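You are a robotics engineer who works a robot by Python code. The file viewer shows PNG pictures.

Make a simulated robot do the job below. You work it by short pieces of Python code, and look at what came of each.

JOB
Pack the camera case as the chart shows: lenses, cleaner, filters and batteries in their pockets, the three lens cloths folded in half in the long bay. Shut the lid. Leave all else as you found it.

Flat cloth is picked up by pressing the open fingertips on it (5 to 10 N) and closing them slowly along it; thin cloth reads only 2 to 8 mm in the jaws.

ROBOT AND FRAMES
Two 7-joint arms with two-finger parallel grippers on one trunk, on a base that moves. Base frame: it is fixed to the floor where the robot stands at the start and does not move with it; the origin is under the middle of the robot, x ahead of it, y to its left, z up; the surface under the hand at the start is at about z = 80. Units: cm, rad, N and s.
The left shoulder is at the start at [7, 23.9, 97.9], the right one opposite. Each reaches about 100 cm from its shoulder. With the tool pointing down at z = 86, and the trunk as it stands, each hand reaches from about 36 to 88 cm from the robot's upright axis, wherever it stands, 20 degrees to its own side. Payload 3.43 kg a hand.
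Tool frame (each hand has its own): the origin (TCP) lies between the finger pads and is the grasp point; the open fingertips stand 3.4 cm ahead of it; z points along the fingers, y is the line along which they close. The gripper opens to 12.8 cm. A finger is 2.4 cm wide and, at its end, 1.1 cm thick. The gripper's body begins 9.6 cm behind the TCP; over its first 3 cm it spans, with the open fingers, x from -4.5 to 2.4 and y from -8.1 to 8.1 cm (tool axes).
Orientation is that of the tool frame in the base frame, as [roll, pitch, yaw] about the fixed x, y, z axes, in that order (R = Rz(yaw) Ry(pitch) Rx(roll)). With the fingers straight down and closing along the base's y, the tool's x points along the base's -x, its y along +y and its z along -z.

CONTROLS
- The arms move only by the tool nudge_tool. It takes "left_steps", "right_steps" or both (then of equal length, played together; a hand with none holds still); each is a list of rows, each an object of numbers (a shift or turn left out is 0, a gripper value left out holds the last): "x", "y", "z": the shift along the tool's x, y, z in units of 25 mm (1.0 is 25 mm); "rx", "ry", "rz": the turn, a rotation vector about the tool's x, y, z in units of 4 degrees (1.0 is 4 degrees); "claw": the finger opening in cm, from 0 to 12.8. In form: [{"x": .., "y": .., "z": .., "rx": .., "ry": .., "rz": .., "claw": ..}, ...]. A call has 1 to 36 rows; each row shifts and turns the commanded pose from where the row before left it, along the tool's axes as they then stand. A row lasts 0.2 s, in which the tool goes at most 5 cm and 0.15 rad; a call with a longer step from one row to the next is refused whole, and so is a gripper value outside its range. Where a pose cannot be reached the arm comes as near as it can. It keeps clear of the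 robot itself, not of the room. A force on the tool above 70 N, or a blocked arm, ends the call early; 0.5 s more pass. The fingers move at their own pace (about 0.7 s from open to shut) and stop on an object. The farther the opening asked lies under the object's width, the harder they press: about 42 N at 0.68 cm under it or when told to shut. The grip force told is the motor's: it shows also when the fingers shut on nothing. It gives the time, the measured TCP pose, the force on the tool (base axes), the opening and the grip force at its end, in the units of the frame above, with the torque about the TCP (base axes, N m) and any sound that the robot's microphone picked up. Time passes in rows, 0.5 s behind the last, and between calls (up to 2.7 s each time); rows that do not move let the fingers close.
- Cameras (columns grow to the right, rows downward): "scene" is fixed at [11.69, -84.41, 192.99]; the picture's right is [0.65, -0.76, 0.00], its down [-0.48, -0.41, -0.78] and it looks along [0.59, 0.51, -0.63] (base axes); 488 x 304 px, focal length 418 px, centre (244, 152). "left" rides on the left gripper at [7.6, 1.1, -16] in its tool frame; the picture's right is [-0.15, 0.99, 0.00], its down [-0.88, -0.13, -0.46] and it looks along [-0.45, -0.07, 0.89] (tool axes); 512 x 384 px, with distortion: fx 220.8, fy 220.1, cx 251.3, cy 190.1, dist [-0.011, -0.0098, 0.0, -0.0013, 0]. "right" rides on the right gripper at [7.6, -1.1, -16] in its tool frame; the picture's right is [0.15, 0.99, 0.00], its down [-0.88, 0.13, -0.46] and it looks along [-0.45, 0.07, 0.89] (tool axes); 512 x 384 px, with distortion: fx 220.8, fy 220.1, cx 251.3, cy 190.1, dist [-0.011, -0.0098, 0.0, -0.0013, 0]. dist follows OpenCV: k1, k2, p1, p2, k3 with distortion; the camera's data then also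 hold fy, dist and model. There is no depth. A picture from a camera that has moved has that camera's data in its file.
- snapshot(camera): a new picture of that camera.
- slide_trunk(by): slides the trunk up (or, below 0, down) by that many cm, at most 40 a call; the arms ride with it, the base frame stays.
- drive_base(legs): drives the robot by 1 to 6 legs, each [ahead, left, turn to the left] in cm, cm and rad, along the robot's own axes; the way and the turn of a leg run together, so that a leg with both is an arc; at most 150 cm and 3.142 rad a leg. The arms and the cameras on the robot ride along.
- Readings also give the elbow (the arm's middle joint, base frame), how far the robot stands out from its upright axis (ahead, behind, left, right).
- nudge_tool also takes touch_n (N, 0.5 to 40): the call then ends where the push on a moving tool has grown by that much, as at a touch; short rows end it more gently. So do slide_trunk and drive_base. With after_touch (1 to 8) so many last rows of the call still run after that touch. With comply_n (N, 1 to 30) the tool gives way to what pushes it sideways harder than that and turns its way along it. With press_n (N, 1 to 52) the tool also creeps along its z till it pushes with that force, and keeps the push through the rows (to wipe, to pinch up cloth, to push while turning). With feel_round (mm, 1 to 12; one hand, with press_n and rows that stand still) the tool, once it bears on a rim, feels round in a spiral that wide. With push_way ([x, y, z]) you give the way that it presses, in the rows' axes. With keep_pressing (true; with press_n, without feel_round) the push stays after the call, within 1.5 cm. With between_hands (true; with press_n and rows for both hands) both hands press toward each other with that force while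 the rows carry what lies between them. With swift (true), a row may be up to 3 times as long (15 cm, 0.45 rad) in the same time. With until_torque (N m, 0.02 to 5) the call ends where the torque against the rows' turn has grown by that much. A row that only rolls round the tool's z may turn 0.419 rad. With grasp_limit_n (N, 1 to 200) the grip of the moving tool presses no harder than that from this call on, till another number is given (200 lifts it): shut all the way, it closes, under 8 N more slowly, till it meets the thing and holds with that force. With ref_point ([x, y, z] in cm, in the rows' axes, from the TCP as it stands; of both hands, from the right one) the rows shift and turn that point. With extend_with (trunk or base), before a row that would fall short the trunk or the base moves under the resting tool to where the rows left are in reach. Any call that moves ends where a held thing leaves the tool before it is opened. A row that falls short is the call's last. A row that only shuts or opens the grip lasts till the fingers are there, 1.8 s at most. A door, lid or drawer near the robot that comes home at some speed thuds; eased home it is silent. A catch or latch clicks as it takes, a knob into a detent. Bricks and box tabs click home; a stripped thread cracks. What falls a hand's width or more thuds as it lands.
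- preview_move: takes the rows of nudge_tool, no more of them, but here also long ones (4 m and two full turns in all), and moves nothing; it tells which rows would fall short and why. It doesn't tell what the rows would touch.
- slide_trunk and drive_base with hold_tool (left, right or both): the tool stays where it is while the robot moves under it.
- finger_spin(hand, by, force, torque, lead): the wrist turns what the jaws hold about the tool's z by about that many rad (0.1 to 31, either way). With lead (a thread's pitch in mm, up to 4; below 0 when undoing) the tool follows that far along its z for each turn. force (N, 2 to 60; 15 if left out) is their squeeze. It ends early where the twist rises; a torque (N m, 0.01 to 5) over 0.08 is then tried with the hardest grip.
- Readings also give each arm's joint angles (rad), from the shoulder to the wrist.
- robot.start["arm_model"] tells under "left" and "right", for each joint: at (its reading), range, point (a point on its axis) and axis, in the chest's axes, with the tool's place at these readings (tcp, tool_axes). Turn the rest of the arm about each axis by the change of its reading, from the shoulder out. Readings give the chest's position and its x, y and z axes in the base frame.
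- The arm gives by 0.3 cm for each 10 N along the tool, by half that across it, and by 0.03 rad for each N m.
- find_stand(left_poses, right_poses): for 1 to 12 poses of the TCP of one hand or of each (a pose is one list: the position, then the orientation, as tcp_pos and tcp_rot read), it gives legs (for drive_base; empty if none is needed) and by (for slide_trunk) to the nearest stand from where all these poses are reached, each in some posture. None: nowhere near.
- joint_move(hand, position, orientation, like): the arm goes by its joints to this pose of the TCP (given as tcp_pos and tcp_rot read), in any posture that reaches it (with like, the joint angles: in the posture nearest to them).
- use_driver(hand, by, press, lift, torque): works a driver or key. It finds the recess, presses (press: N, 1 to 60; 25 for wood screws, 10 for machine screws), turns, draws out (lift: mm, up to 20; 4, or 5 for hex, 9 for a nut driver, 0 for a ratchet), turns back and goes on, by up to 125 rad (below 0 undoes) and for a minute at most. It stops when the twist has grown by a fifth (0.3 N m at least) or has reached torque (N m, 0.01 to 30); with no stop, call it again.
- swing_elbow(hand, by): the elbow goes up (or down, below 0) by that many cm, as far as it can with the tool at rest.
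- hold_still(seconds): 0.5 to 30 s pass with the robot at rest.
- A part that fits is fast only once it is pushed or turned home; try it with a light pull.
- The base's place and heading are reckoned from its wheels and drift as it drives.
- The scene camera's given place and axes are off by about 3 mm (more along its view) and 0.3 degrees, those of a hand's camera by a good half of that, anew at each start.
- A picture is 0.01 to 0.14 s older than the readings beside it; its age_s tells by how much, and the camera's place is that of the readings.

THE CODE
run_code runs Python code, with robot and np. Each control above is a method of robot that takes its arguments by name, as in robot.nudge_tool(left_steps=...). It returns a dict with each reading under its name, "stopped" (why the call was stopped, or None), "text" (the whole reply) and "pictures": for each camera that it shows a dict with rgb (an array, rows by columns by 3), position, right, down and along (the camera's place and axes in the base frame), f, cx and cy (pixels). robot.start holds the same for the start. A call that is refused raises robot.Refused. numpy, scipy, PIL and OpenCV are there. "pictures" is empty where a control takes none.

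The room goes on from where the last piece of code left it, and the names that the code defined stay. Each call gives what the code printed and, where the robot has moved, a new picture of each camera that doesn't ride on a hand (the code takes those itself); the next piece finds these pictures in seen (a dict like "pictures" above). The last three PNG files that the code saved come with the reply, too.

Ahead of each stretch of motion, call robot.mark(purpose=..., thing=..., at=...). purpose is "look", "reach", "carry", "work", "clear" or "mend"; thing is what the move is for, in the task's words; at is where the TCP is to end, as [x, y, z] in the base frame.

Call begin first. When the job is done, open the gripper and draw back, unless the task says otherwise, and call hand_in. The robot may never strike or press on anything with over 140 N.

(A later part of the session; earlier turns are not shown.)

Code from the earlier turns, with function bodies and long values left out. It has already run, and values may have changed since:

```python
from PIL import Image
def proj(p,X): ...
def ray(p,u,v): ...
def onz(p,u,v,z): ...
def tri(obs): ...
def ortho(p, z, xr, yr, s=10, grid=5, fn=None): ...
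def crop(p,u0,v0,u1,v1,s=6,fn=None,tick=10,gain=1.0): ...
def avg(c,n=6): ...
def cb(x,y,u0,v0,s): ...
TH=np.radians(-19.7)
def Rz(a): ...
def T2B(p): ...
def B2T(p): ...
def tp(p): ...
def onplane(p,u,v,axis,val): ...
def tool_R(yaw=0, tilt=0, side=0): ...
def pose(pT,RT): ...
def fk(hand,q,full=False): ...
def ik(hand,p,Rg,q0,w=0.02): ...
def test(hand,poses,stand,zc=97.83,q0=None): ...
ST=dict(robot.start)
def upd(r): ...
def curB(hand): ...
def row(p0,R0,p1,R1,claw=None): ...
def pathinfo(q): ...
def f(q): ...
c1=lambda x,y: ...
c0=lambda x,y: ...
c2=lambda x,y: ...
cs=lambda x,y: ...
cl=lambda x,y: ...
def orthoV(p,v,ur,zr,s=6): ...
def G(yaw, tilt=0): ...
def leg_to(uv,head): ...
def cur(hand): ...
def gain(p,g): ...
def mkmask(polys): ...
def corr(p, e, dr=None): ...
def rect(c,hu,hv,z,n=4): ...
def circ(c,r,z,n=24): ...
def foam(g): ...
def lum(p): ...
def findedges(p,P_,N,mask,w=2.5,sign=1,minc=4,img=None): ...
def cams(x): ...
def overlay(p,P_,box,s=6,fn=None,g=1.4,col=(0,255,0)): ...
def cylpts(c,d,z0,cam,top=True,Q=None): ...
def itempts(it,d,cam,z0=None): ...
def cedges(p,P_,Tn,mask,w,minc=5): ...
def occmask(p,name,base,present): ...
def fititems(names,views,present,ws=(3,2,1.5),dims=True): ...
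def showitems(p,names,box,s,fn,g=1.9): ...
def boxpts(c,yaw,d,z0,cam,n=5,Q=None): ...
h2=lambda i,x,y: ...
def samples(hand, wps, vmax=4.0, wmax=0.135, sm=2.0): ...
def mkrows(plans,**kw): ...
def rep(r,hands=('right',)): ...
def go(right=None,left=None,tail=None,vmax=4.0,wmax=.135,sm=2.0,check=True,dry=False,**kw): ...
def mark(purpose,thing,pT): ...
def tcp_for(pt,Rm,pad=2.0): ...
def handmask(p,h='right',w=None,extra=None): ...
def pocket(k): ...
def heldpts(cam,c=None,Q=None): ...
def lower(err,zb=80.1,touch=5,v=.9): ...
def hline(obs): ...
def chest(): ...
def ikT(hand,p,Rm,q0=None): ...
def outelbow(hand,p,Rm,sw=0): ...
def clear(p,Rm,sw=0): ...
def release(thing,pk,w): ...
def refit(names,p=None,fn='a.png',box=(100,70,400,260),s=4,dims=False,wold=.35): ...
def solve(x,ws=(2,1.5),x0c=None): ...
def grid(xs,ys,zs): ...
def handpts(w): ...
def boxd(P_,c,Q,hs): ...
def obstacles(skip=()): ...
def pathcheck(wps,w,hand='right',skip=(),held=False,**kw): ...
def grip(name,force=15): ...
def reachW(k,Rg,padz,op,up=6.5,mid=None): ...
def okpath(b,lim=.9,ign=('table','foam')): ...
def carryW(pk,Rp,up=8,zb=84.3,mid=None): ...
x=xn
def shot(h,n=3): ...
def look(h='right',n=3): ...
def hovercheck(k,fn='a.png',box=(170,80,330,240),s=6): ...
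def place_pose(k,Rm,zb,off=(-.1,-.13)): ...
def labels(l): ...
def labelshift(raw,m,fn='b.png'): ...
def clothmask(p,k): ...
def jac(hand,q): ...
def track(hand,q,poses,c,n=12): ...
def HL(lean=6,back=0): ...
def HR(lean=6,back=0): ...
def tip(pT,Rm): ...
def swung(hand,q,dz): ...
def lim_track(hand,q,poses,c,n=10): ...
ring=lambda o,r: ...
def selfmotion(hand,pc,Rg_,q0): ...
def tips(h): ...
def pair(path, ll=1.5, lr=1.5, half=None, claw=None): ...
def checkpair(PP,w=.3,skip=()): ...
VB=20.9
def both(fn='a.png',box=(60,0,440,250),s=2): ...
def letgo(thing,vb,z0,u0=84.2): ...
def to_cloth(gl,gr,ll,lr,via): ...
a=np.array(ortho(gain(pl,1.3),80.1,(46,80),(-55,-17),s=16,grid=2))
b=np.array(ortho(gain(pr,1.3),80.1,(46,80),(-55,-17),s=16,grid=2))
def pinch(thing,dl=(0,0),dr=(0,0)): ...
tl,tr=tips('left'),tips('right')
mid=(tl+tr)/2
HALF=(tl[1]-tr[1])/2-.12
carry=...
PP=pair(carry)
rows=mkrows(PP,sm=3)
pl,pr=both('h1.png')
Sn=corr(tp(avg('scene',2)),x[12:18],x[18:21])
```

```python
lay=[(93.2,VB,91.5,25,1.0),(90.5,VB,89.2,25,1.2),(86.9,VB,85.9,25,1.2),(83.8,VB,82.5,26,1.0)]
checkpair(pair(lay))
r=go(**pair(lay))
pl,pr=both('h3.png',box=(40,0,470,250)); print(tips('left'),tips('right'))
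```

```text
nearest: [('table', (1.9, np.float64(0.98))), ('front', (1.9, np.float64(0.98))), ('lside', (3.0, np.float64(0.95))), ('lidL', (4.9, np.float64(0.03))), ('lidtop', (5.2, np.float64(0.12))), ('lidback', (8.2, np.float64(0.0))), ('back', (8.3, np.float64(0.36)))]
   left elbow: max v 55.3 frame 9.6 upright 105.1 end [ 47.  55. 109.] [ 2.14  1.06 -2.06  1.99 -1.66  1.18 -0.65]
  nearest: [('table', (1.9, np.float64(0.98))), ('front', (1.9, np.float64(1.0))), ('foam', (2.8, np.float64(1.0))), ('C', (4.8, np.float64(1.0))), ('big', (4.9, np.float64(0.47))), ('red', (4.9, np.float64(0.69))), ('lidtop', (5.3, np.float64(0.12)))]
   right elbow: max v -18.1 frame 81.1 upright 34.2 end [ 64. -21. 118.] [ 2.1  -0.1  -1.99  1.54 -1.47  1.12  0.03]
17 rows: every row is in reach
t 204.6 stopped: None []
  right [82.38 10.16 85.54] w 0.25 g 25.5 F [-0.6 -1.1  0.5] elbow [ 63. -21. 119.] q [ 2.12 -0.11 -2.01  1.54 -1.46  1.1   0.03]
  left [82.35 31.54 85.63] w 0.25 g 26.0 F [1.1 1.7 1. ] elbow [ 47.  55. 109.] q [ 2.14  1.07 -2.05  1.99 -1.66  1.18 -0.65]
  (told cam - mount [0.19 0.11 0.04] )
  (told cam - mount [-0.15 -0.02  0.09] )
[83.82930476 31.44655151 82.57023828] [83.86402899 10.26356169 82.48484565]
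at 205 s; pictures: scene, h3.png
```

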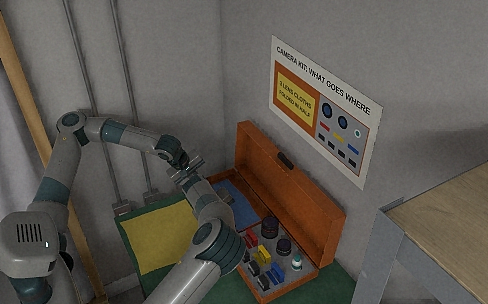

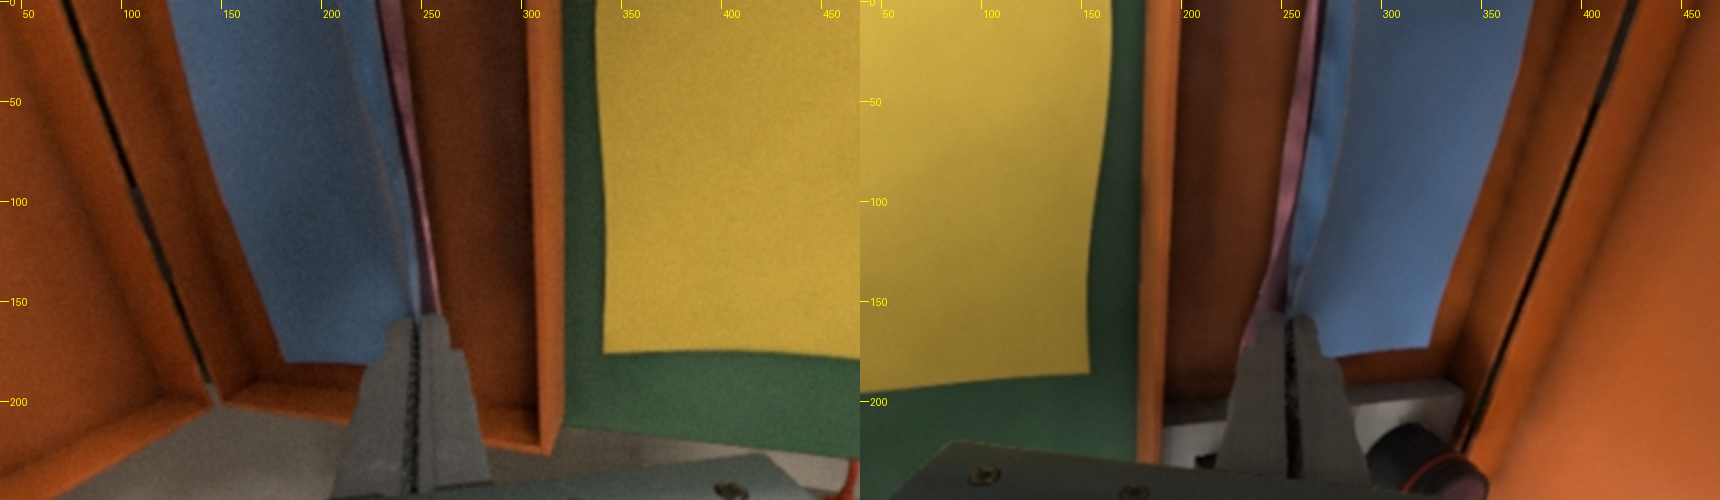

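```python
tl,tr=tips('left'),tips('right'); vb=(tl[1]+tr[1])/2
r=letgo('blue lens cloth',vb,82.5,83.8)
pl,pr=both('h1.png',box=(40,0,470,250))
a=np.array(ortho(gain(pl,1.6),81.2,(75,101),(2,40),s=20,grid=2)); b=np.array(ortho(gain(pr,1.6),81.2,(75,101),(2,40),s=20,grid=2)); Image.fromarray(np.hstack([a,b])).save('h2.png')
for su,sv,hd in[(20.5,-16,15),(21,-17,12)]:
    c=np.array([su,sv,97.6]); Q=Rz(np.radians(hd)); print('stand',c,hd)
    for h,sg,Hf in(('left',1,HL),('right',-1,HR)):
        poses=[(tip([u,20.8+sg*10.6,z],Hf(1.5,bk)),Hf(1.5,bk)) for u,z,bk in[(63.5,85,0),(63.5,80,0),(63.5,93,0),(80,98,12),(94.3,94,25),(83.8,83,26)]]
        import io,contextlib
        with contextlib.redirect_stdout(io.StringIO()) as so: qq,els=lim_track(h,ST[h+'_joint angles'],[(Q.T@(p-c),Q.T@Rm) for p,Rm in poses],np.zeros(3))
        els=els@Q.T+c; print(so.getvalue(),'  elbows',els[9::10].round(0).tolist(),'max v',els[:,1].max().round(1))
```

```text
t 205.4 stopped: None []
  right [82.34 10.13 85.53] w 2.15 g 0.0 F [-1.  -0.8  1.2] elbow [ 63. -21. 119.] q [ 2.12 -0.11 -2.01  1.54 -1.46  1.1   0.03]
  left [82.39 31.54 85.58] w 2.24 g 0.0 F [0.9 1.3 0.8] elbow [ 47.  55. 109.] q [ 2.14  1.07 -2.05  1.99 -1.66  1.18 -0.65]
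t 207.4 stopped: None []
  right [81.16  8.16 95.86] w 2.15 g 0.1 F [-0.1 -0.1  1.1] elbow [ 63. -23. 119.] q [ 2.12 -0.06 -1.81  1.24 -1.07  1.45 -0.35]
  left [81.1  29.45 95.87] w 2.24 g 0.0 F [ 0.7  0.7 -0.2] elbow [ 51.  50. 116.] q [ 2.26  0.87 -2.    1.67 -1.2   1.53 -0.85]
  (told cam - mount [ 0.15  0.09 -0.01] )
  (told cam - mount [-0.13 -0.03  0.08] )
stand [ 20.5 -16.   97.6] 15
    left [54. 35. -9.] q [ 2.2   0.98 -2.04  1.89 -1.21  1.53 -1.01] elbow [29. 58. 14.] err 0.0
    left [ 54.  35. -14.] q [ 2.13  0.99 -2.07  1.93 -1.28  1.44 -0.99] elbow [29. 58. 12.] err 0.0
    left [54. 35. -1.] q [ 2.3   0.94 -1.99  1.79 -1.11  1.66 -1.05] elbow [28. 57. 18.] err 0.0
    left [69. 31.  4.] q [ 2.19  0.69 -1.93  1.34 -1.17  1.53 -1.23] elbow [36. 49. 20.] err 0.0
    left [82. 27. -1.] q [ 2.02  0.53 -1.9   1.05 -1.27  1.26 -1.35] elbow [42. 43. 16.] err 0.0
    left [ 72.  30. -12.] q [ 2.02  0.83 -2.01  1.65 -1.48  1.05 -1.03] elbow [35. 54. 12.] err 0.0
   elbows [[33.0, 47.0, 112.0], [34.0, 48.0, 110.0], [33.0, 46.0, 115.0], [42.0, 40.0, 117.0], [50.0, 36.0, 113.0], [41.0, 45.0, 110.0]] max v 48.0
    right [48. 14. -9.] q [ 2.13 -0.04 -1.85  1.63 -1.    1.26  0.2 ] elbow [ 43. -19.  22.] err 0.0
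    right [ 48.  14. -14.] q [ 2.08 -0.05 -1.9   1.67 -1.07  1.18  0.24] elbow [ 44. -18.  20.] err 0.0
    right [48. 14. -1.] q [ 2.21 -0.03 -1.77  1.53 -0.91  1.4   0.13] elbow [ 41. -19.  25.] err 0.0
    right [64. 10.  4.] q [ 2.2  -0.05 -1.85  1.15 -1.07  1.51 -0.19] elbow [ 42. -18.  25.] err 0.0
    right [77.  6. -1.] q [ 2.08 -0.1  -1.98  0.93 -1.29  1.36 -0.36] elbow [ 44. -17.  20.] err 0.0
    right [ 66.   9. -12.] q [ 2.1  -0.06 -2.06  1.46 -1.42  1.18  0.13] elbow [ 44. -18.  21.] err 0.0
   elbows [[67.0, -23.0, 120.0], [68.0, -22.0, 118.0], [65.0, -24.0, 123.0], [65.0, -23.0, 122.0], [67.0, -21.0, 117.0], [68.0, -22.0, 118.0]] max v -20.6
stand [ 21.  -17.   97.6] 12
    left [52. 39. -9.] q [ 2.24  1.08 -2.06  1.92 -1.23  1.57 -1.01] elbow [26. 60. 13.] err 0.0
    left [ 52.  39. -14.] q [ 2.17  1.09 -2.09  1.96 -1.3   1.48 -0.99] elbow [26. 61. 11.] err 0.0
    left [52. 39. -1.] q [ 2.34  1.03 -2.    1.82 -1.12  1.7  -1.04] elbow [25. 59. 16.] err 0.0
    left [67. 35.  4.] q [ 2.23  0.78 -1.95  1.39 -1.19  1.55 -1.22] elbow [33. 52. 19.] err 0.0
    left [80. 32. -1.] q [ 2.04  0.63 -1.92  1.13 -1.29  1.26 -1.33] elbow [39. 47. 16.] err 0.0
    left [ 70.  35. -12.] q [ 2.05  0.93 -2.02  1.7  -1.51  1.07 -1.03] elbow [32. 57. 12.] err 0.0
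   elbows [[33.0, 47.0, 111.0], [34.0, 48.0, 109.0], [33.0, 46.0, 114.0], [43.0, 41.0, 117.0], [50.0, 37.0, 113.0], [41.0, 45.0, 109.0]] max v 47.9
    right [47. 18. -9.] q [ 2.13 -0.12 -1.82  1.56 -0.99  1.27  0.17] elbow [ 43. -16.  22.] err 0.0
    right [ 47.  18. -14.] q [ 2.07 -0.13 -1.88  1.6  -1.06  1.19  0.2 ] elbow [ 44. -15.  19.] err 0.0
    right [47. 18. -1.] q [ 2.21 -0.11 -1.74  1.46 -0.91  1.41  0.1 ] elbow [ 41. -16.  25.] err 0.0
    right [63. 14.  4.] q [ 2.19 -0.14 -1.83  1.06 -1.07  1.52 -0.23] elbow [ 41. -15.  24.] err 0.0
    right [76. 12. -1.] q [ 2.06 -0.2  -1.97  0.81 -1.27  1.37 -0.41] elbow [ 44. -12.  19.] err 0.0
    right [ 66.  14. -12.] q [ 2.1  -0.15 -2.05  1.39 -1.4   1.17  0.1 ] elbow [ 44. -15.  20.] err 0.0
   elbows [[66.0, -23.0, 119.0], [67.0, -23.0, 117.0], [64.0, -24.0, 123.0], [64.0, -23.0, 121.0], [66.0, -20.0, 116.0], [67.0, -22.0, 118.0]] max v -19.8
at 207 s; pictures: scene, h1.png, h2.png
```

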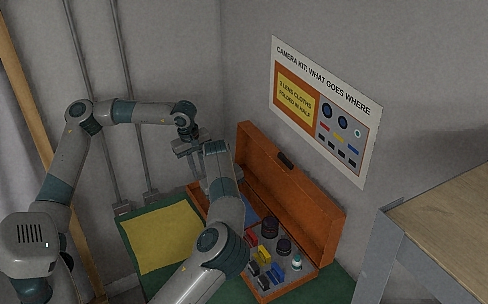

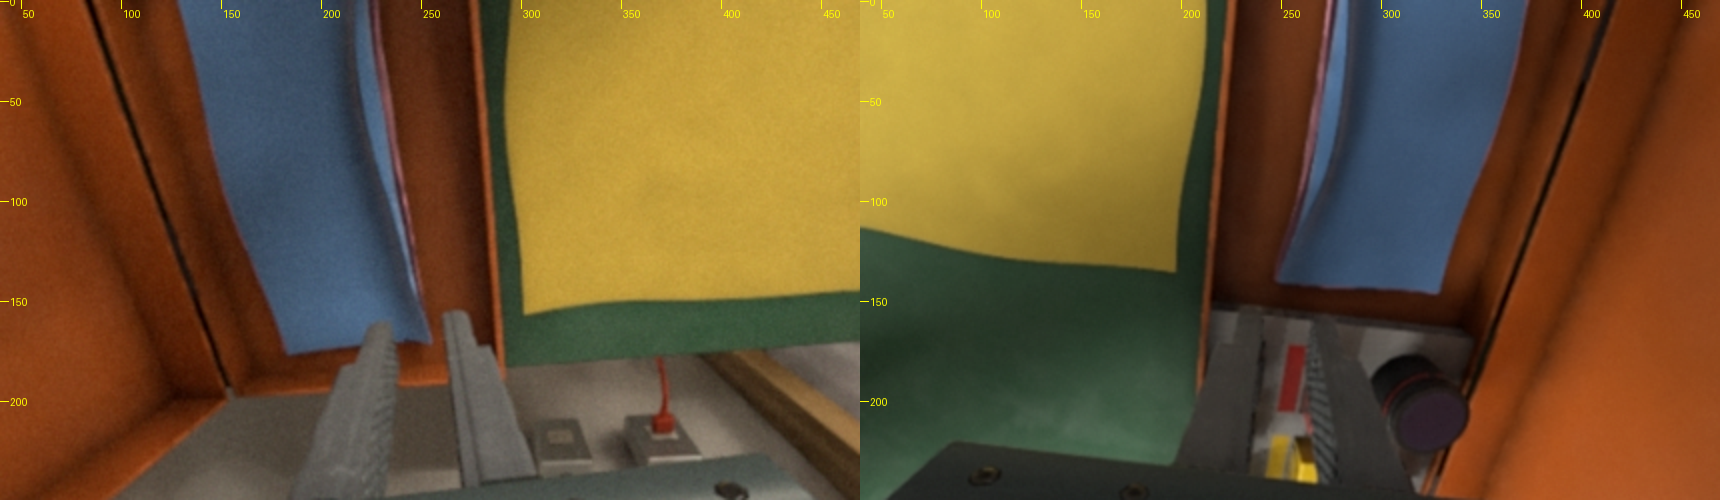

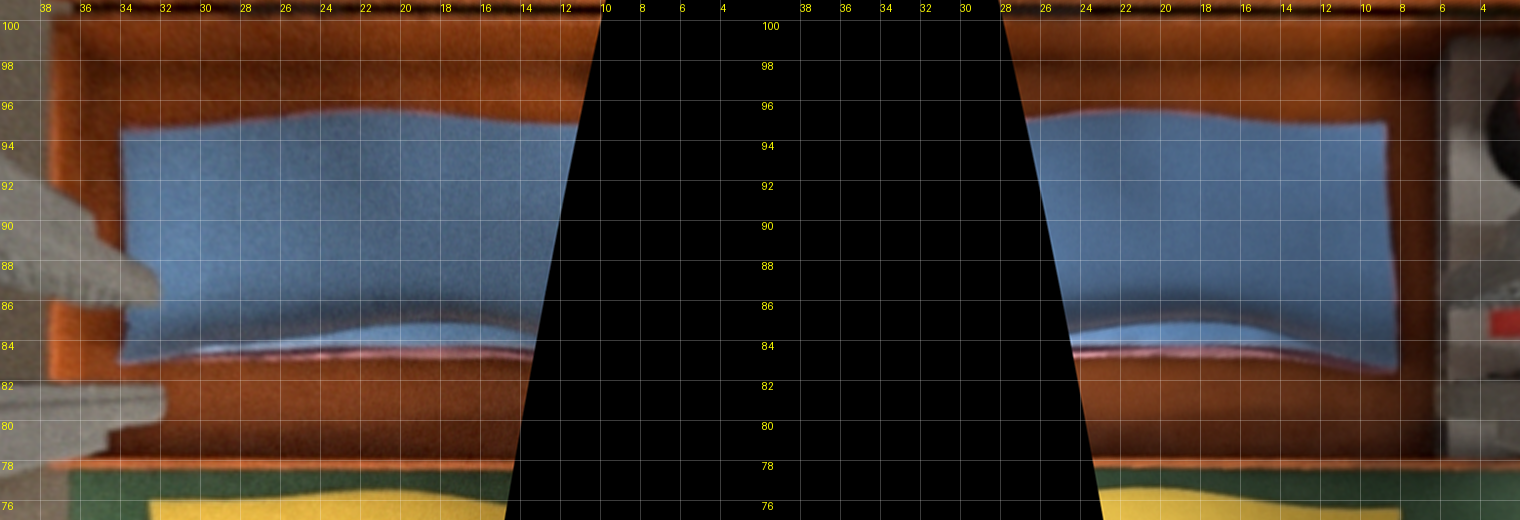

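```python
lg=leg_to((20.5,-16),TH+np.radians(15)); print(lg)
mark('reach','yellow lens cloth',tip([63.2,10.1,80.5],HR(1.5)))
r=upd(robot.drive_base(legs=[lg])); rep(r,('right','left')); print(B2T([*ST['robot x, y, heading'][:2],0]),np.degrees(ST['robot x, y, heading'][2]-TH))
pl,pr=both('h1.png',box=(0,0,512,260))
a=np.array(ortho(gain(pl,1.3),80.1,(46,100),(0,40),s=16,grid=2)); b=np.array(ortho(gain(pr,1.3),80.1,(46,100),(0,40),s=16,grid=2)); Image.fromarray(np.hstack([a,b])).save('h2.png')
Sn=corr(tp(avg('scene',3)),x[12:18],x[18:21]); crop(Sn,180,110,350,260,6,'h3.png',gain=1.6)
```

```text
[-0.4359924845396325, -11.304610631910776, 0.2629695251562665]
t 209.1 stopped: None []
  right [76.6  12.64 95.89] w 2.15 g 0.0 F [ 0.4 -0.1  0.5] elbow [ 68. -22. 119.] q [ 2.12 -0.06 -1.81  1.24 -1.07  1.45 -0.35]
  left [70.98 33.17 95.91] w 2.24 g 0.1 F [0.9 0.8 0.2] elbow [ 36.  45. 116.] q [ 2.26  0.87 -2.    1.67 -1.2   1.53 -0.85]
[ 20.78102813 -16.03323018   0.        ] 15.05904185944033
  (told cam - mount [ 0.13  0.11 -0.  ] )
  (told cam - mount [-0.11 -0.08  0.09] )
at 209 s; pictures: scene, h2.png, h3.png
```

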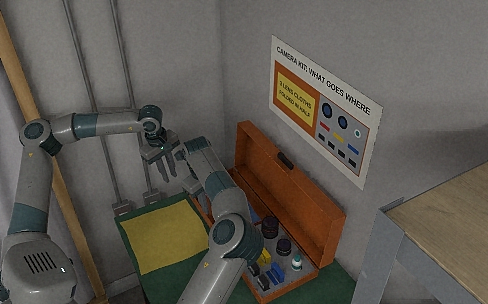

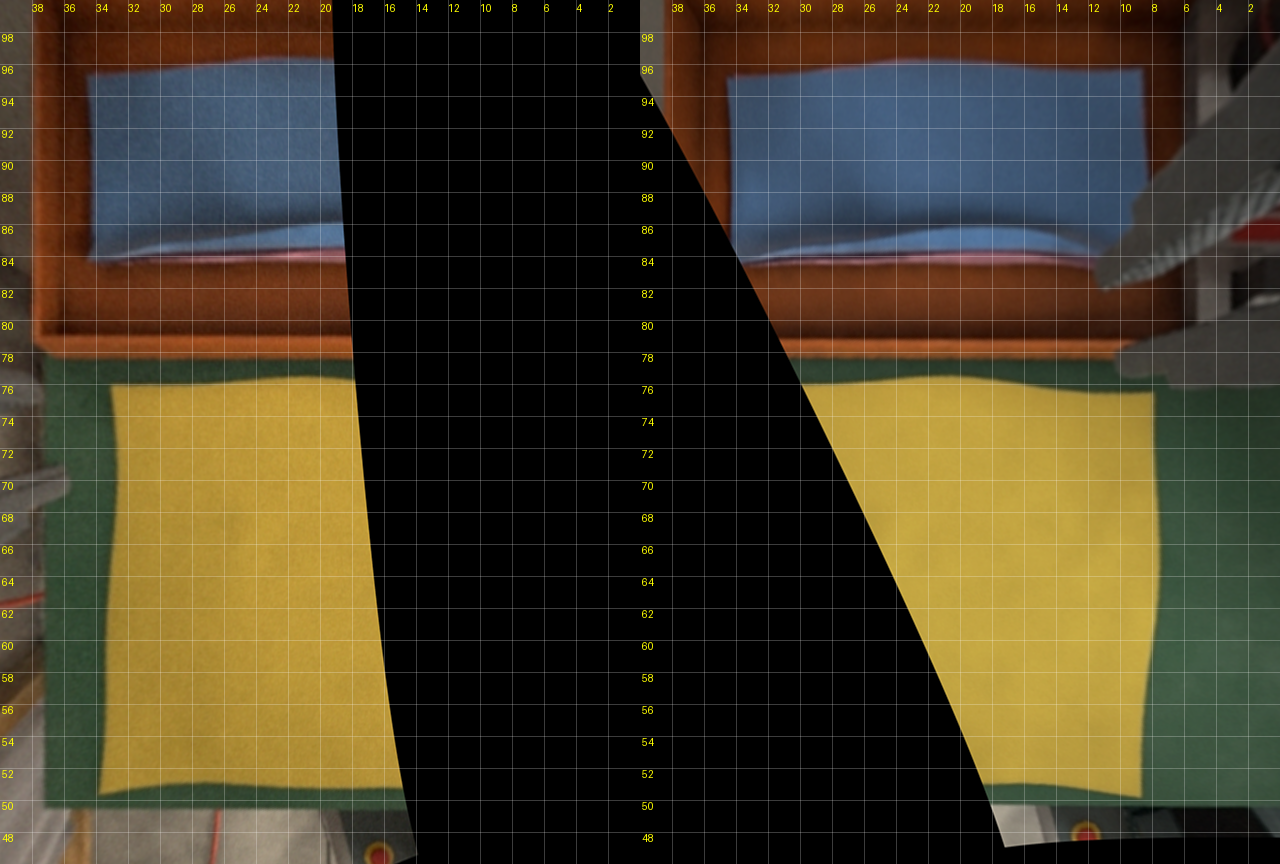

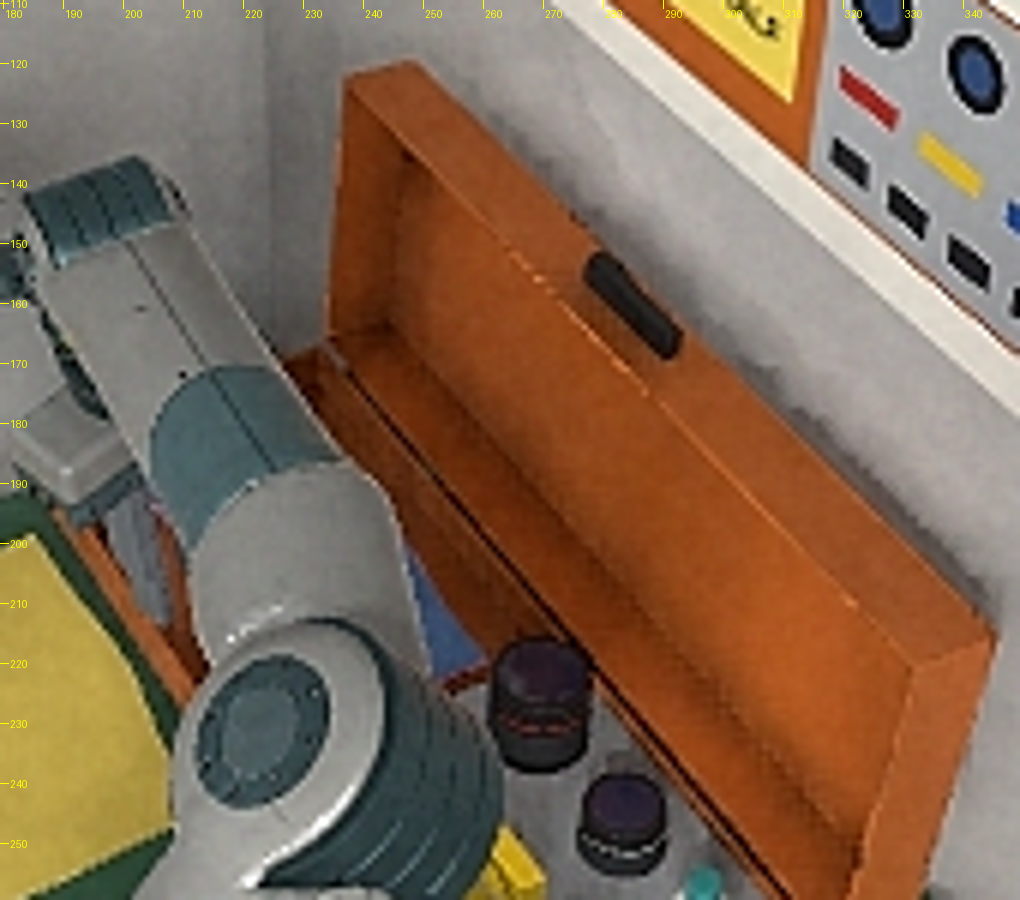

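```python
PP={}
for h,g_,Rm in(('left',(63.4,31.15),HL(1.5)),('right',(63.1,9.8),HR(1.5))):
    PP[h]=[(tip([g_[0]+.6,g_[1]+.1,85.5],Rm),Rm,5.0,3.2),(tip([*g_,80.55],Rm),Rm,5.0,1.4)]
checkpair(PP,2.2)
r=go(**PP); print(tips('left'),tips('right'))
pl,pr=both('h1.png')
a=np.array(ortho(gain(pl,1.3),80.1,(46,80),(2,40),s=16,grid=2)); b=np.array(ortho(gain(pr,1.3),80.1,(46,80),(2,40),s=16,grid=2)); Image.fromarray(np.hstack([a,b])).save('h2.png')
```

```text
nearest: [('table', (0.5, np.float64(0.98))), ('front', (8.0, np.float64(0.25))), ('lside', (8.4, np.float64(0.27))), ('lidtop', (22.2, np.float64(0.0))), ('lidL', (22.4, np.float64(0.0))), ('foam', (24.4, np.float64(1.0))), ('back', (24.4, np.float64(0.0)))]
   left elbow: max v 48.2 frame 10.8 upright 105.3 end [ 34.  48. 110.] [ 2.14  1.   -2.06  1.95 -1.27  1.45 -0.97]
  nearest: [('table', (0.5, np.float64(0.98))), ('front', (6.1, np.float64(0.31))), ('foam', (8.6, np.float64(0.32))), ('C', (9.3, np.float64(0.29))), ('red', (12.0, np.float64(0.07))), ('D', (13.5, np.float64(1.0))), ('big', (14.1, np.float64(0.0)))]
   right elbow: max v -22.1 frame 86.2 upright 31.9 end [ 68. -23. 118.] [ 2.1  -0.04 -1.89  1.71 -1.06  1.17  0.26]
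11 rows: every row is in reach
t 211.9 stopped: None []
  right [63.12  9.74 83.95] w 5.05 g 0.2 F [-0.5 -0.9  0.1] elbow [ 68. -23. 118.] q [ 2.1  -0.04 -1.89  1.71 -1.07  1.18  0.27]
  left [63.36 31.25 83.97] w 5.05 g 0.0 F [ 0.7  0.5 -0.6] elbow [ 34.  48. 110.] q [ 2.14  1.01 -2.05  1.96 -1.27  1.46 -0.97]
[63.36608396 31.15377941 80.57133299] [63.12303285  9.83322553 80.55133299]
  (told cam - mount [ 0.2   0.09 -0.02] )
  (told cam - mount [-0.14 -0.04  0.09] )
at 212 s; pictures: scene, h1.png, h2.png
```

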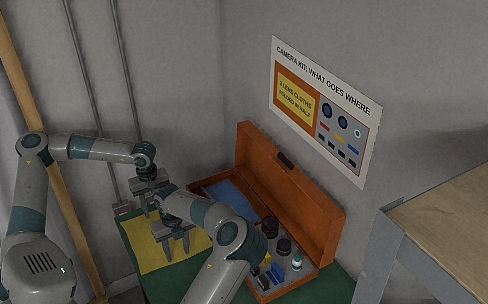

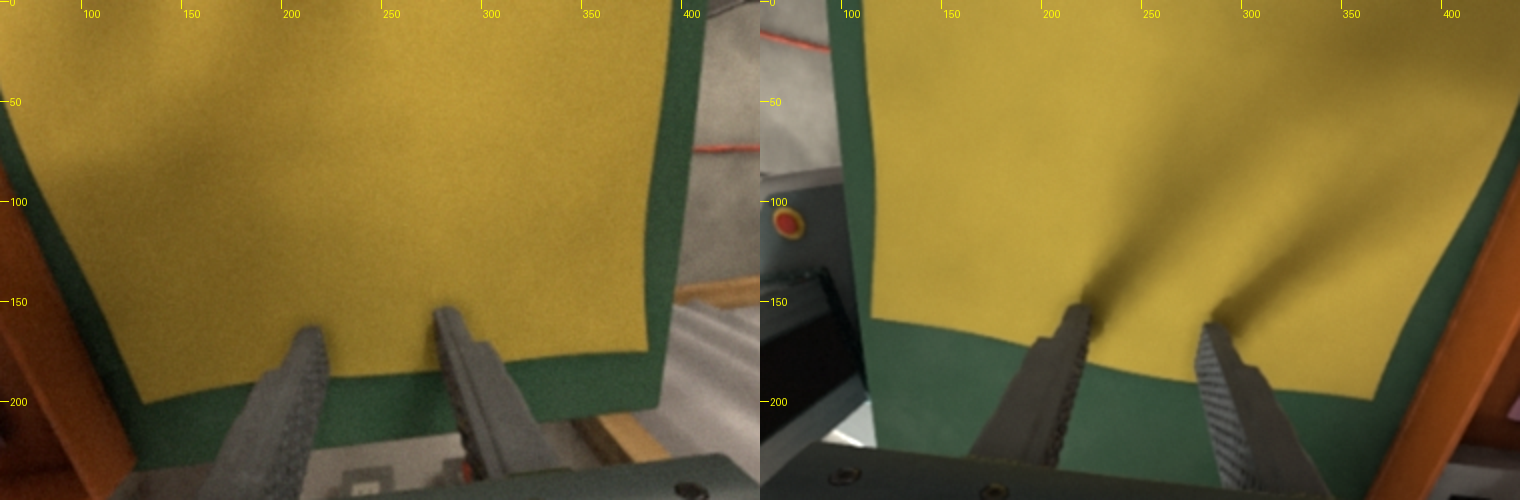

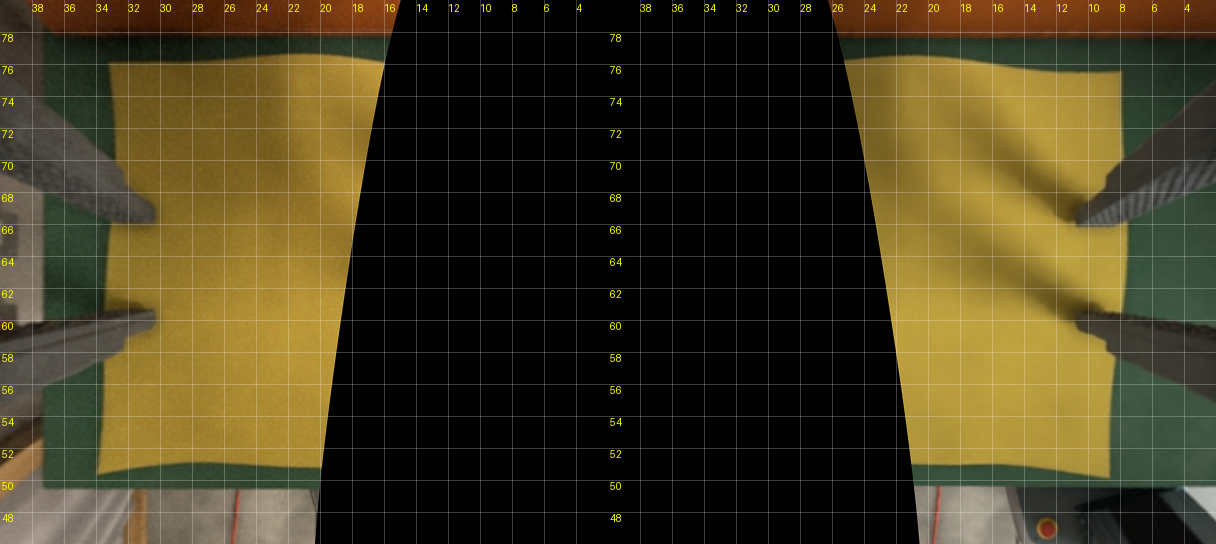

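```python
r=pinch('yellow lens cloth')
pl,pr=both('h1.png')
tl,tr=tips('left'),tips('right'); mid=(tl+tr)/2; HALF=(tl[1]-tr[1])/2-.1; print(mid,HALF)
carry=[(mid[0],mid[1],93.5,0,1.9),(67,VB,98,3,2.6),(84,VB,99,18,3.0),(93,VB,97.8,25,2.6),(94.3,VB,94.3,25,1.7)]
PP=pair(carry); checkpair(PP)
```

```text
t 216.9 stopped: None []
  right [63.04  9.76 83.58] w 0.25 g 25.3 F [-1.9 -0.3  7.6] elbow [ 69. -23. 118.] q [ 2.1  -0.05 -1.89  1.71 -1.07  1.18  0.27]
  left [63.43 31.24 83.59] w 0.25 g 25.7 F [3.6 0.4 8.1] elbow [ 34.  48. 110.] q [ 2.13  1.01 -2.04  1.96 -1.28  1.46 -0.97]
  (told cam - mount [ 0.18  0.07 -0.01] )
  (told cam - mount [-0.14 -0.03  0.08] )
[63.24405569 20.50122932 80.18599228] 10.558124858359585
  nearest: [('table', (0.2, np.float64(0.0))), ('lidL', (5.1, np.float64(1.0))), ('lidtop', (6.0, np.float64(1.0))), ('lidback', (8.6, np.float64(1.0))), ('lside', (10.1, np.float64(1.0))), ('lidbot', (10.4, np.float64(1.0))), ('back', (10.7, np.float64(1.0)))]
   left elbow: max v 48.3 frame 10.7 upright 94.0 end [ 50.  37. 113.] [ 2.02  0.54 -1.87  1.07 -1.28  1.27 -1.34]
  nearest: [('table', (0.2, np.float64(0.0))), ('lidtop', (6.0, np.float64(1.0))), ('big', (7.8, np.float64(1.0))), ('lidback', (8.6, np.float64(1.0))), ('lidbot', (10.4, np.float64(1.0))), ('back', (10.7, np.float64(1.0))), ('red', (10.9, np.float64(1.0)))]
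   right elbow: max v -20.7 frame 84.8 upright 31.1 end [ 68. -21. 118.] [ 2.09 -0.09 -1.97  0.95 -1.3   1.37 -0.34]
23 rows: every row is in reach
at 217 s; pictures: scene, h1.png
```

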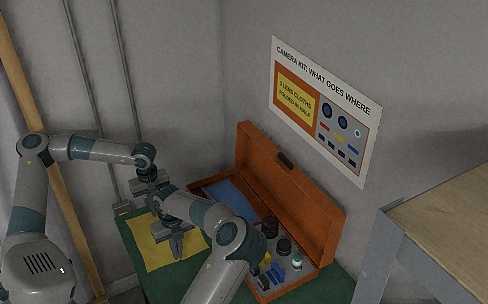

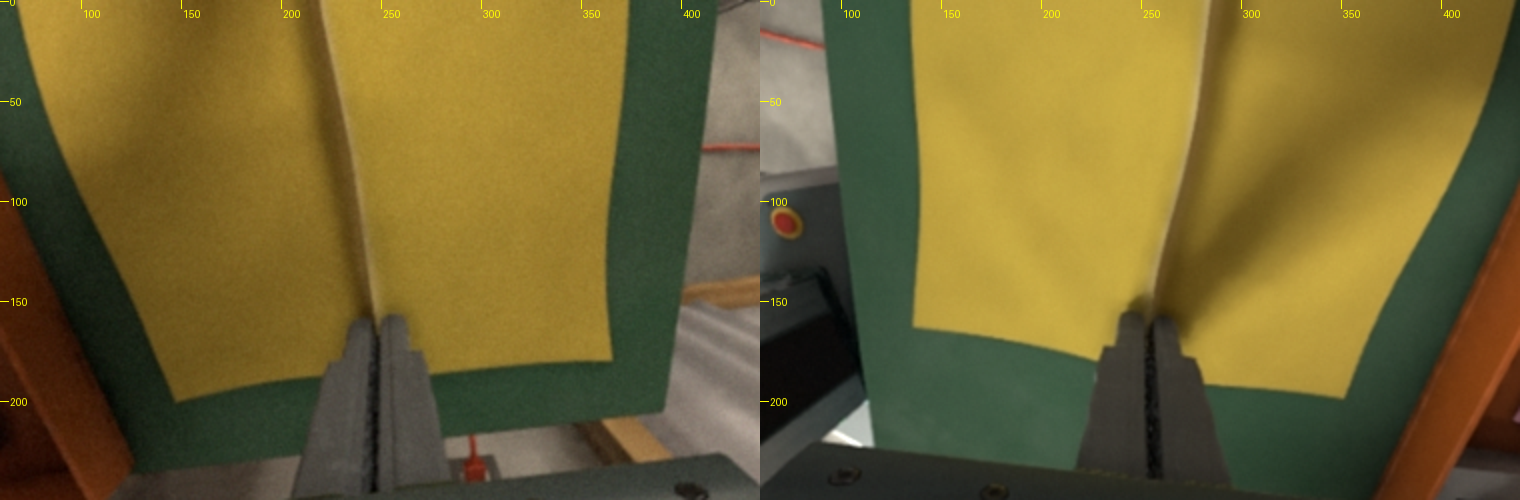

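```python
mark('carry','yellow lens cloth',tip([82.7,VB-HALF,83.1],HR(1.5,27)))
r=go(**PP,sm=3)
pl,pr=both('h1.png'); print(tips('left'),tips('right'))
PRH=look('right',5); crop(PRH,380,150,512,330,6,'h2.png',gain=1.8)
Sn=corr(tp(avg('scene',6)),x[12:18],x[18:21]); crop(Sn,262,140,308,182,18,'h3.png',gain=2.2,tick=5)
```

```text
t 222.3 stopped: None []
  right [92.95 10.25 97.02] w 0.25 g 25.5 F [-0.4 -1.2  1.3] elbow [ 68. -21. 118.] q [ 2.09 -0.08 -1.96  0.98 -1.31  1.36 -0.32]
  left [92.92 31.58 96.93] w 0.25 g 26.1 F [0.2 2.  0. ] elbow [ 50.  37. 113.] q [ 2.02  0.55 -1.87  1.1  -1.3   1.27 -1.32]
  (told cam - mount [0.14 0.12 0.05] )
  (told cam - mount [-0.15  0.01  0.11] )
[94.34095574 31.49001678 93.84140124] [94.39051112 10.34570778 93.93981502]
  (told cam - mount [0.14 0.12 0.05] )
at 223 s; pictures: scene, h1.png, h2.png, h3.png
```

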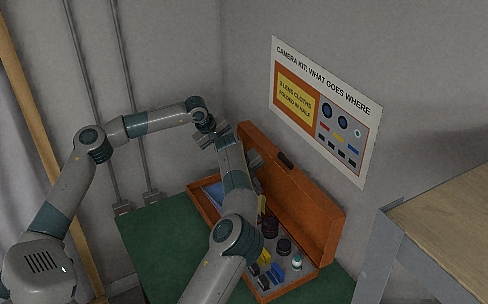

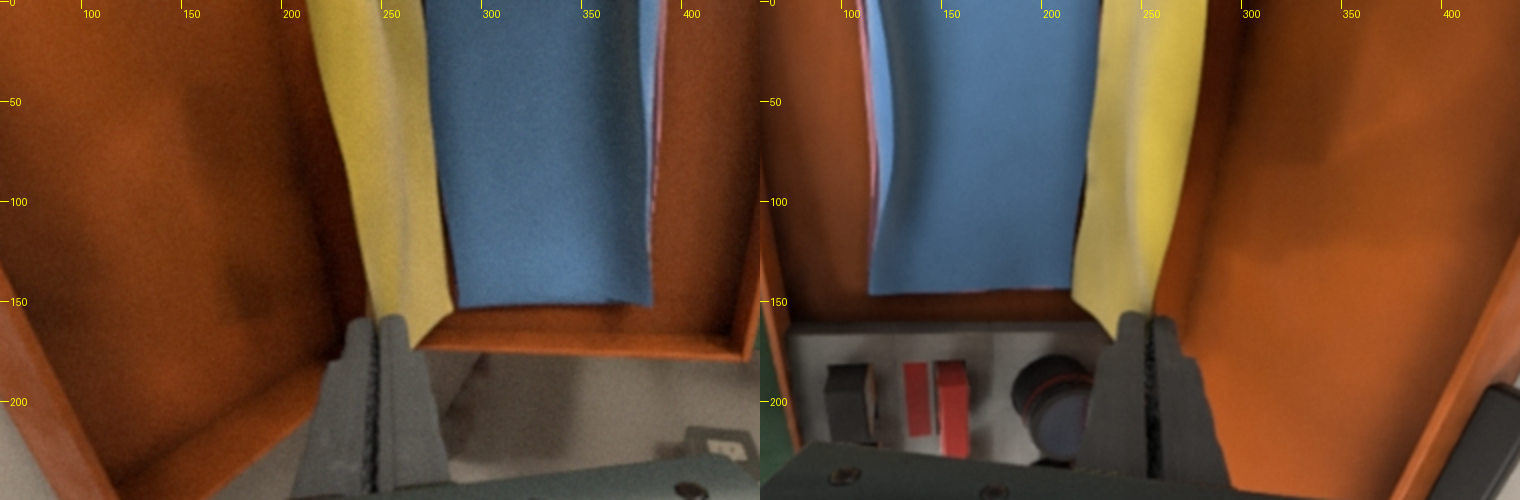

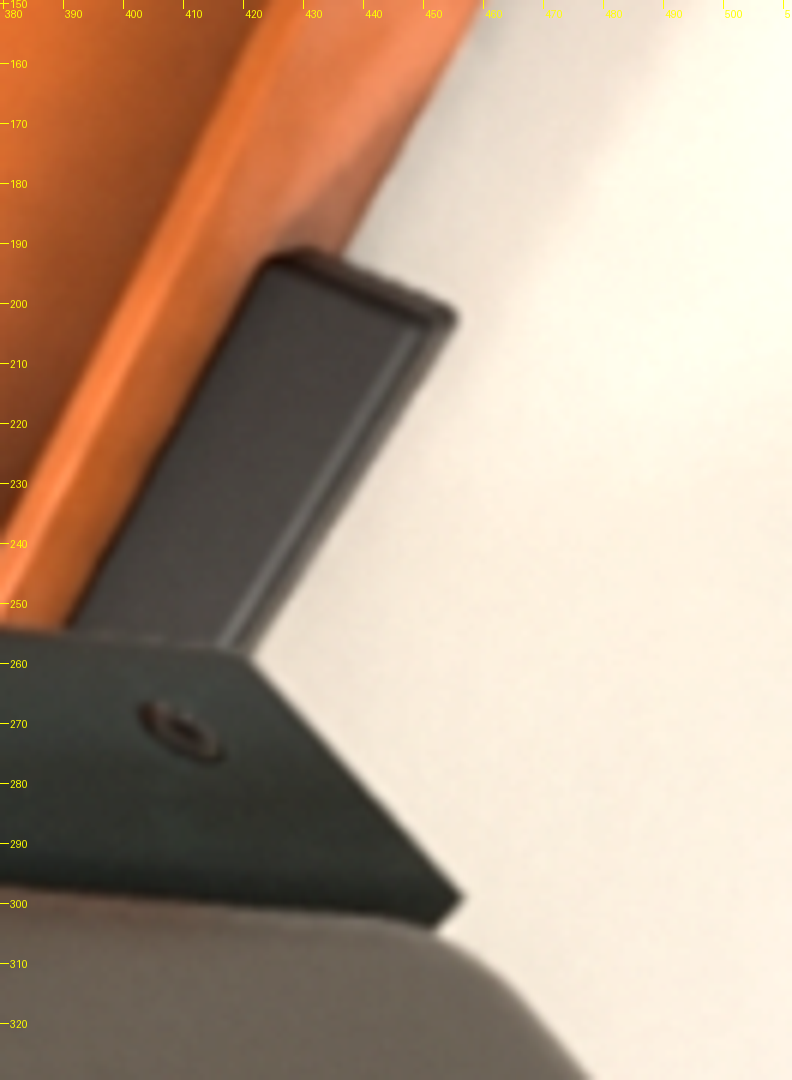

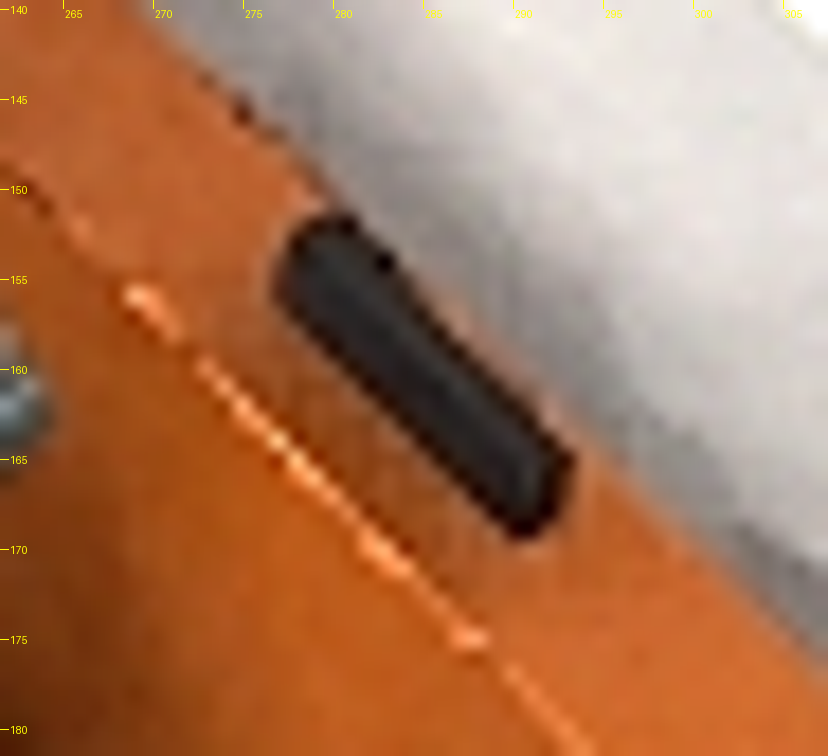

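```python
lay=[(93.8,VB,91.9,25,1.0),(90.7,VB,89.7,25,1.2),(86.5,VB,86.4,25,1.2),(82.8,VB,83.1,26,1.0)]
checkpair(pair(lay))
r=go(**pair(lay))
pl,pr=both('h3.png',box=(40,0,470,250)); print(tips('left'),tips('right'))
```

```text
nearest: [('front', (1.3, np.float64(1.0))), ('table', (2.5, np.float64(0.98))), ('lside', (3.1, np.float64(1.0))), ('lidL', (5.0, np.float64(0.0))), ('lidtop', (5.2, np.float64(0.17))), ('lidbot', (8.3, np.float64(0.25))), ('back', (8.4, np.float64(0.29)))]
   left elbow: max v 45.9 frame 13.2 upright 94.4 end [ 40.  46. 109.] [ 2.02  0.86 -1.97  1.71 -1.52  1.08 -1.  ]
  nearest: [('front', (1.3, np.float64(1.0))), ('table', (2.5, np.float64(0.98))), ('foam', (2.8, np.float64(0.9))), ('C', (4.8, np.float64(0.83))), ('big', (5.0, np.float64(0.47))), ('red', (5.0, np.float64(0.81))), ('lidtop', (5.2, np.float64(0.17)))]
   right elbow: max v -20.9 frame 85.3 upright 32.6 end [ 68. -22. 118.] [ 2.11 -0.05 -2.04  1.51 -1.44  1.2   0.18]
17 rows: every row is in reach
t 226.7 stopped: None []
  right [81.33 10.2  86.19] w 0.25 g 25.4 F [-0.4 -1.4  1.3] elbow [ 68. -23. 119.] q [ 2.12 -0.05 -2.04  1.52 -1.43  1.19  0.18]
  left [81.27 31.62 86.08] w 0.25 g 25.7 F [1.5 2.1 1.7] elbow [ 40.  46. 109.] q [ 2.02  0.87 -1.97  1.72 -1.51  1.08 -1.01]
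  (told cam - mount [0.18 0.1  0.05] )
  (told cam - mount [-0.13  0.03  0.11] )
[82.75152458 31.51966463 83.02172008] [82.79781807 10.30985148 83.12466057]
at 227 s; pictures: scene, h3.png
```

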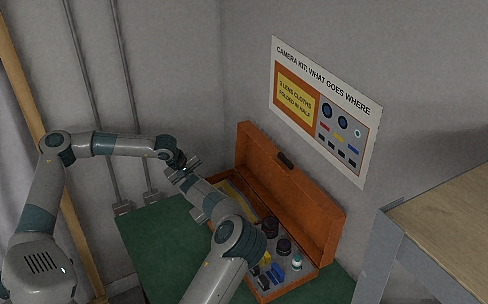

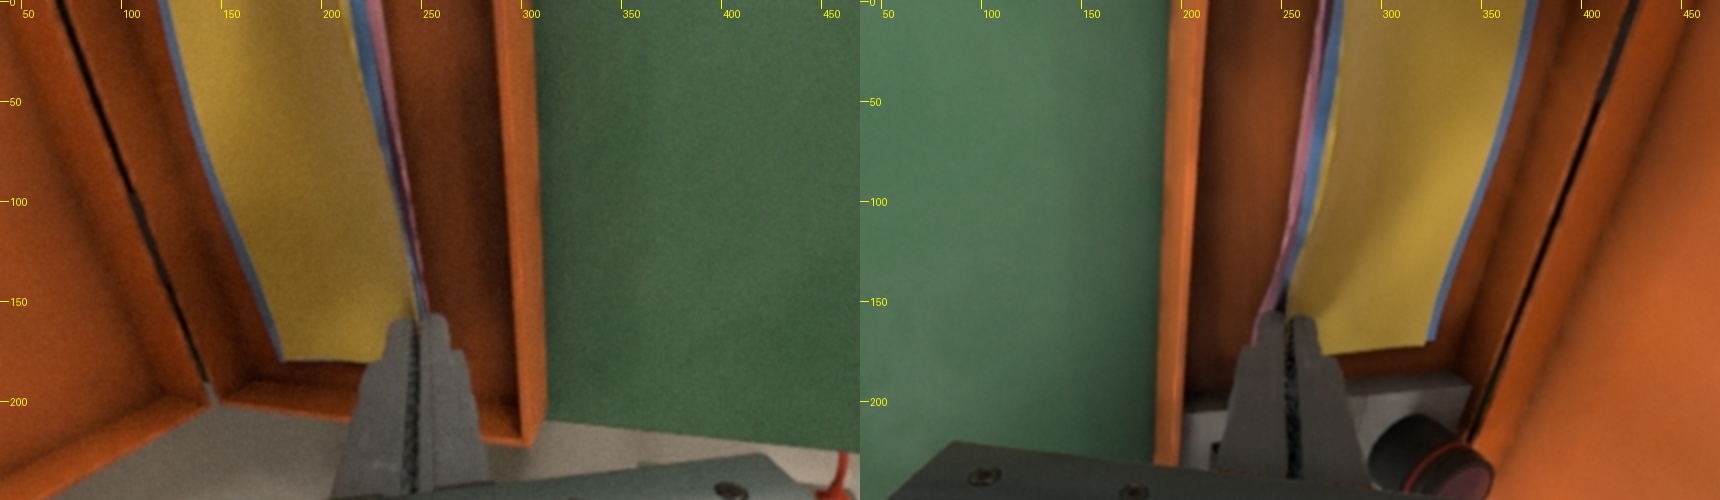

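```python
tl,tr=tips('left'),tips('right'); vb=(tl[1]+tr[1])/2
A=pair([(81.5,vb,86.7,18,1.5),(80.6,vb,93.1,10,2.5)])
mark('clear','yellow lens cloth',A['right'][-1][0])
r=upd(robot.nudge_tool(right_steps=[{'claw':1.8}],left_steps=[{'claw':1.8}])); rep(r,('right','left'))
r=go(**A)
pl,pr=both('h1.png',box=(0,0,512,260))
a=np.array(ortho(gain(pl,1.6),81.8,(75,101),(2,40),s=20,grid=2)); b=np.array(ortho(gain(pr,1.6),81.8,(75,101),(2,40),s=20,grid=2)); Image.fromarray(np.hstack([a,b])).save('h2.png')
hp=lambda X,Y:(PRH,*cb(X,Y,380,150,6)); hs=lambda X,Y:(Sn,*cb(X,Y,262,140,18))
print('left end, base near',tri([hp(262,262),hs(272,285)]))
print('left end, top near',tri([hp(435,322),hs(300,228)]))
print('left end, top far',tri([hp(460,312),hs(348,208)]))
for nm,q in dict(r_base_near=hs(520,542),r_top_far=hs(580,460),r_top_near=hs(528,482)).items(): print(nm,[onz(*q,z).round(2) for z in(105,107)])
```

```text
t 227.3 stopped: None []
  right [81.33 10.24 86.18] w 1.84 g 0.1 F [-1.4 -1.2  1.7] elbow [ 68. -23. 119.] q [ 2.13 -0.06 -2.04  1.52 -1.43  1.2   0.18]
  left [81.27 31.67 86.13] w 1.84 g 0.1 F [1.9 2.6 1.2] elbow [ 40.  46. 109.] q [ 2.02  0.87 -1.97  1.71 -1.51  1.09 -1.01]
t 229.4 stopped: None []
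  right [80.   10.23 96.43] w 1.84 g 0.1 F [-0.4 -0.3  0.1] elbow [ 68. -24. 120.] q [ 2.14 -0.03 -1.85  1.23 -1.11  1.46 -0.14]
  left [79.97 31.47 96.45] w 1.84 g 0.1 F [ 0.5  1.6 -0.2] elbow [ 43.  41. 115.] q [ 2.14  0.71 -1.92  1.4  -1.2   1.5  -1.2 ]
  (told cam - mount [0.17 0.09 0.01] )
  (told cam - mount [-0.13 -0.02  0.08] )
left end, base near (array([102.62,  12.54, 104.69]), array([0.19, 0.19]))
left end, top near (array([103.14,  12.47, 106.13]), array([0., 0.]))
left end, top far (array([104.2 ,  12.47, 106.06]), array([0.09, 0.09]))
r_base_near [array([102.43,   4.25, 105.  ]), array([101.  ,   2.45, 107.  ])]
r_top_far [array([104.64,   5.55, 105.  ]), array([103.16,   3.72, 107.  ])]
r_top_near [array([103.49,   5.52, 105.  ]), array([102.03,   3.68, 107.  ])]
at 229 s; pictures: scene, h2.png
```

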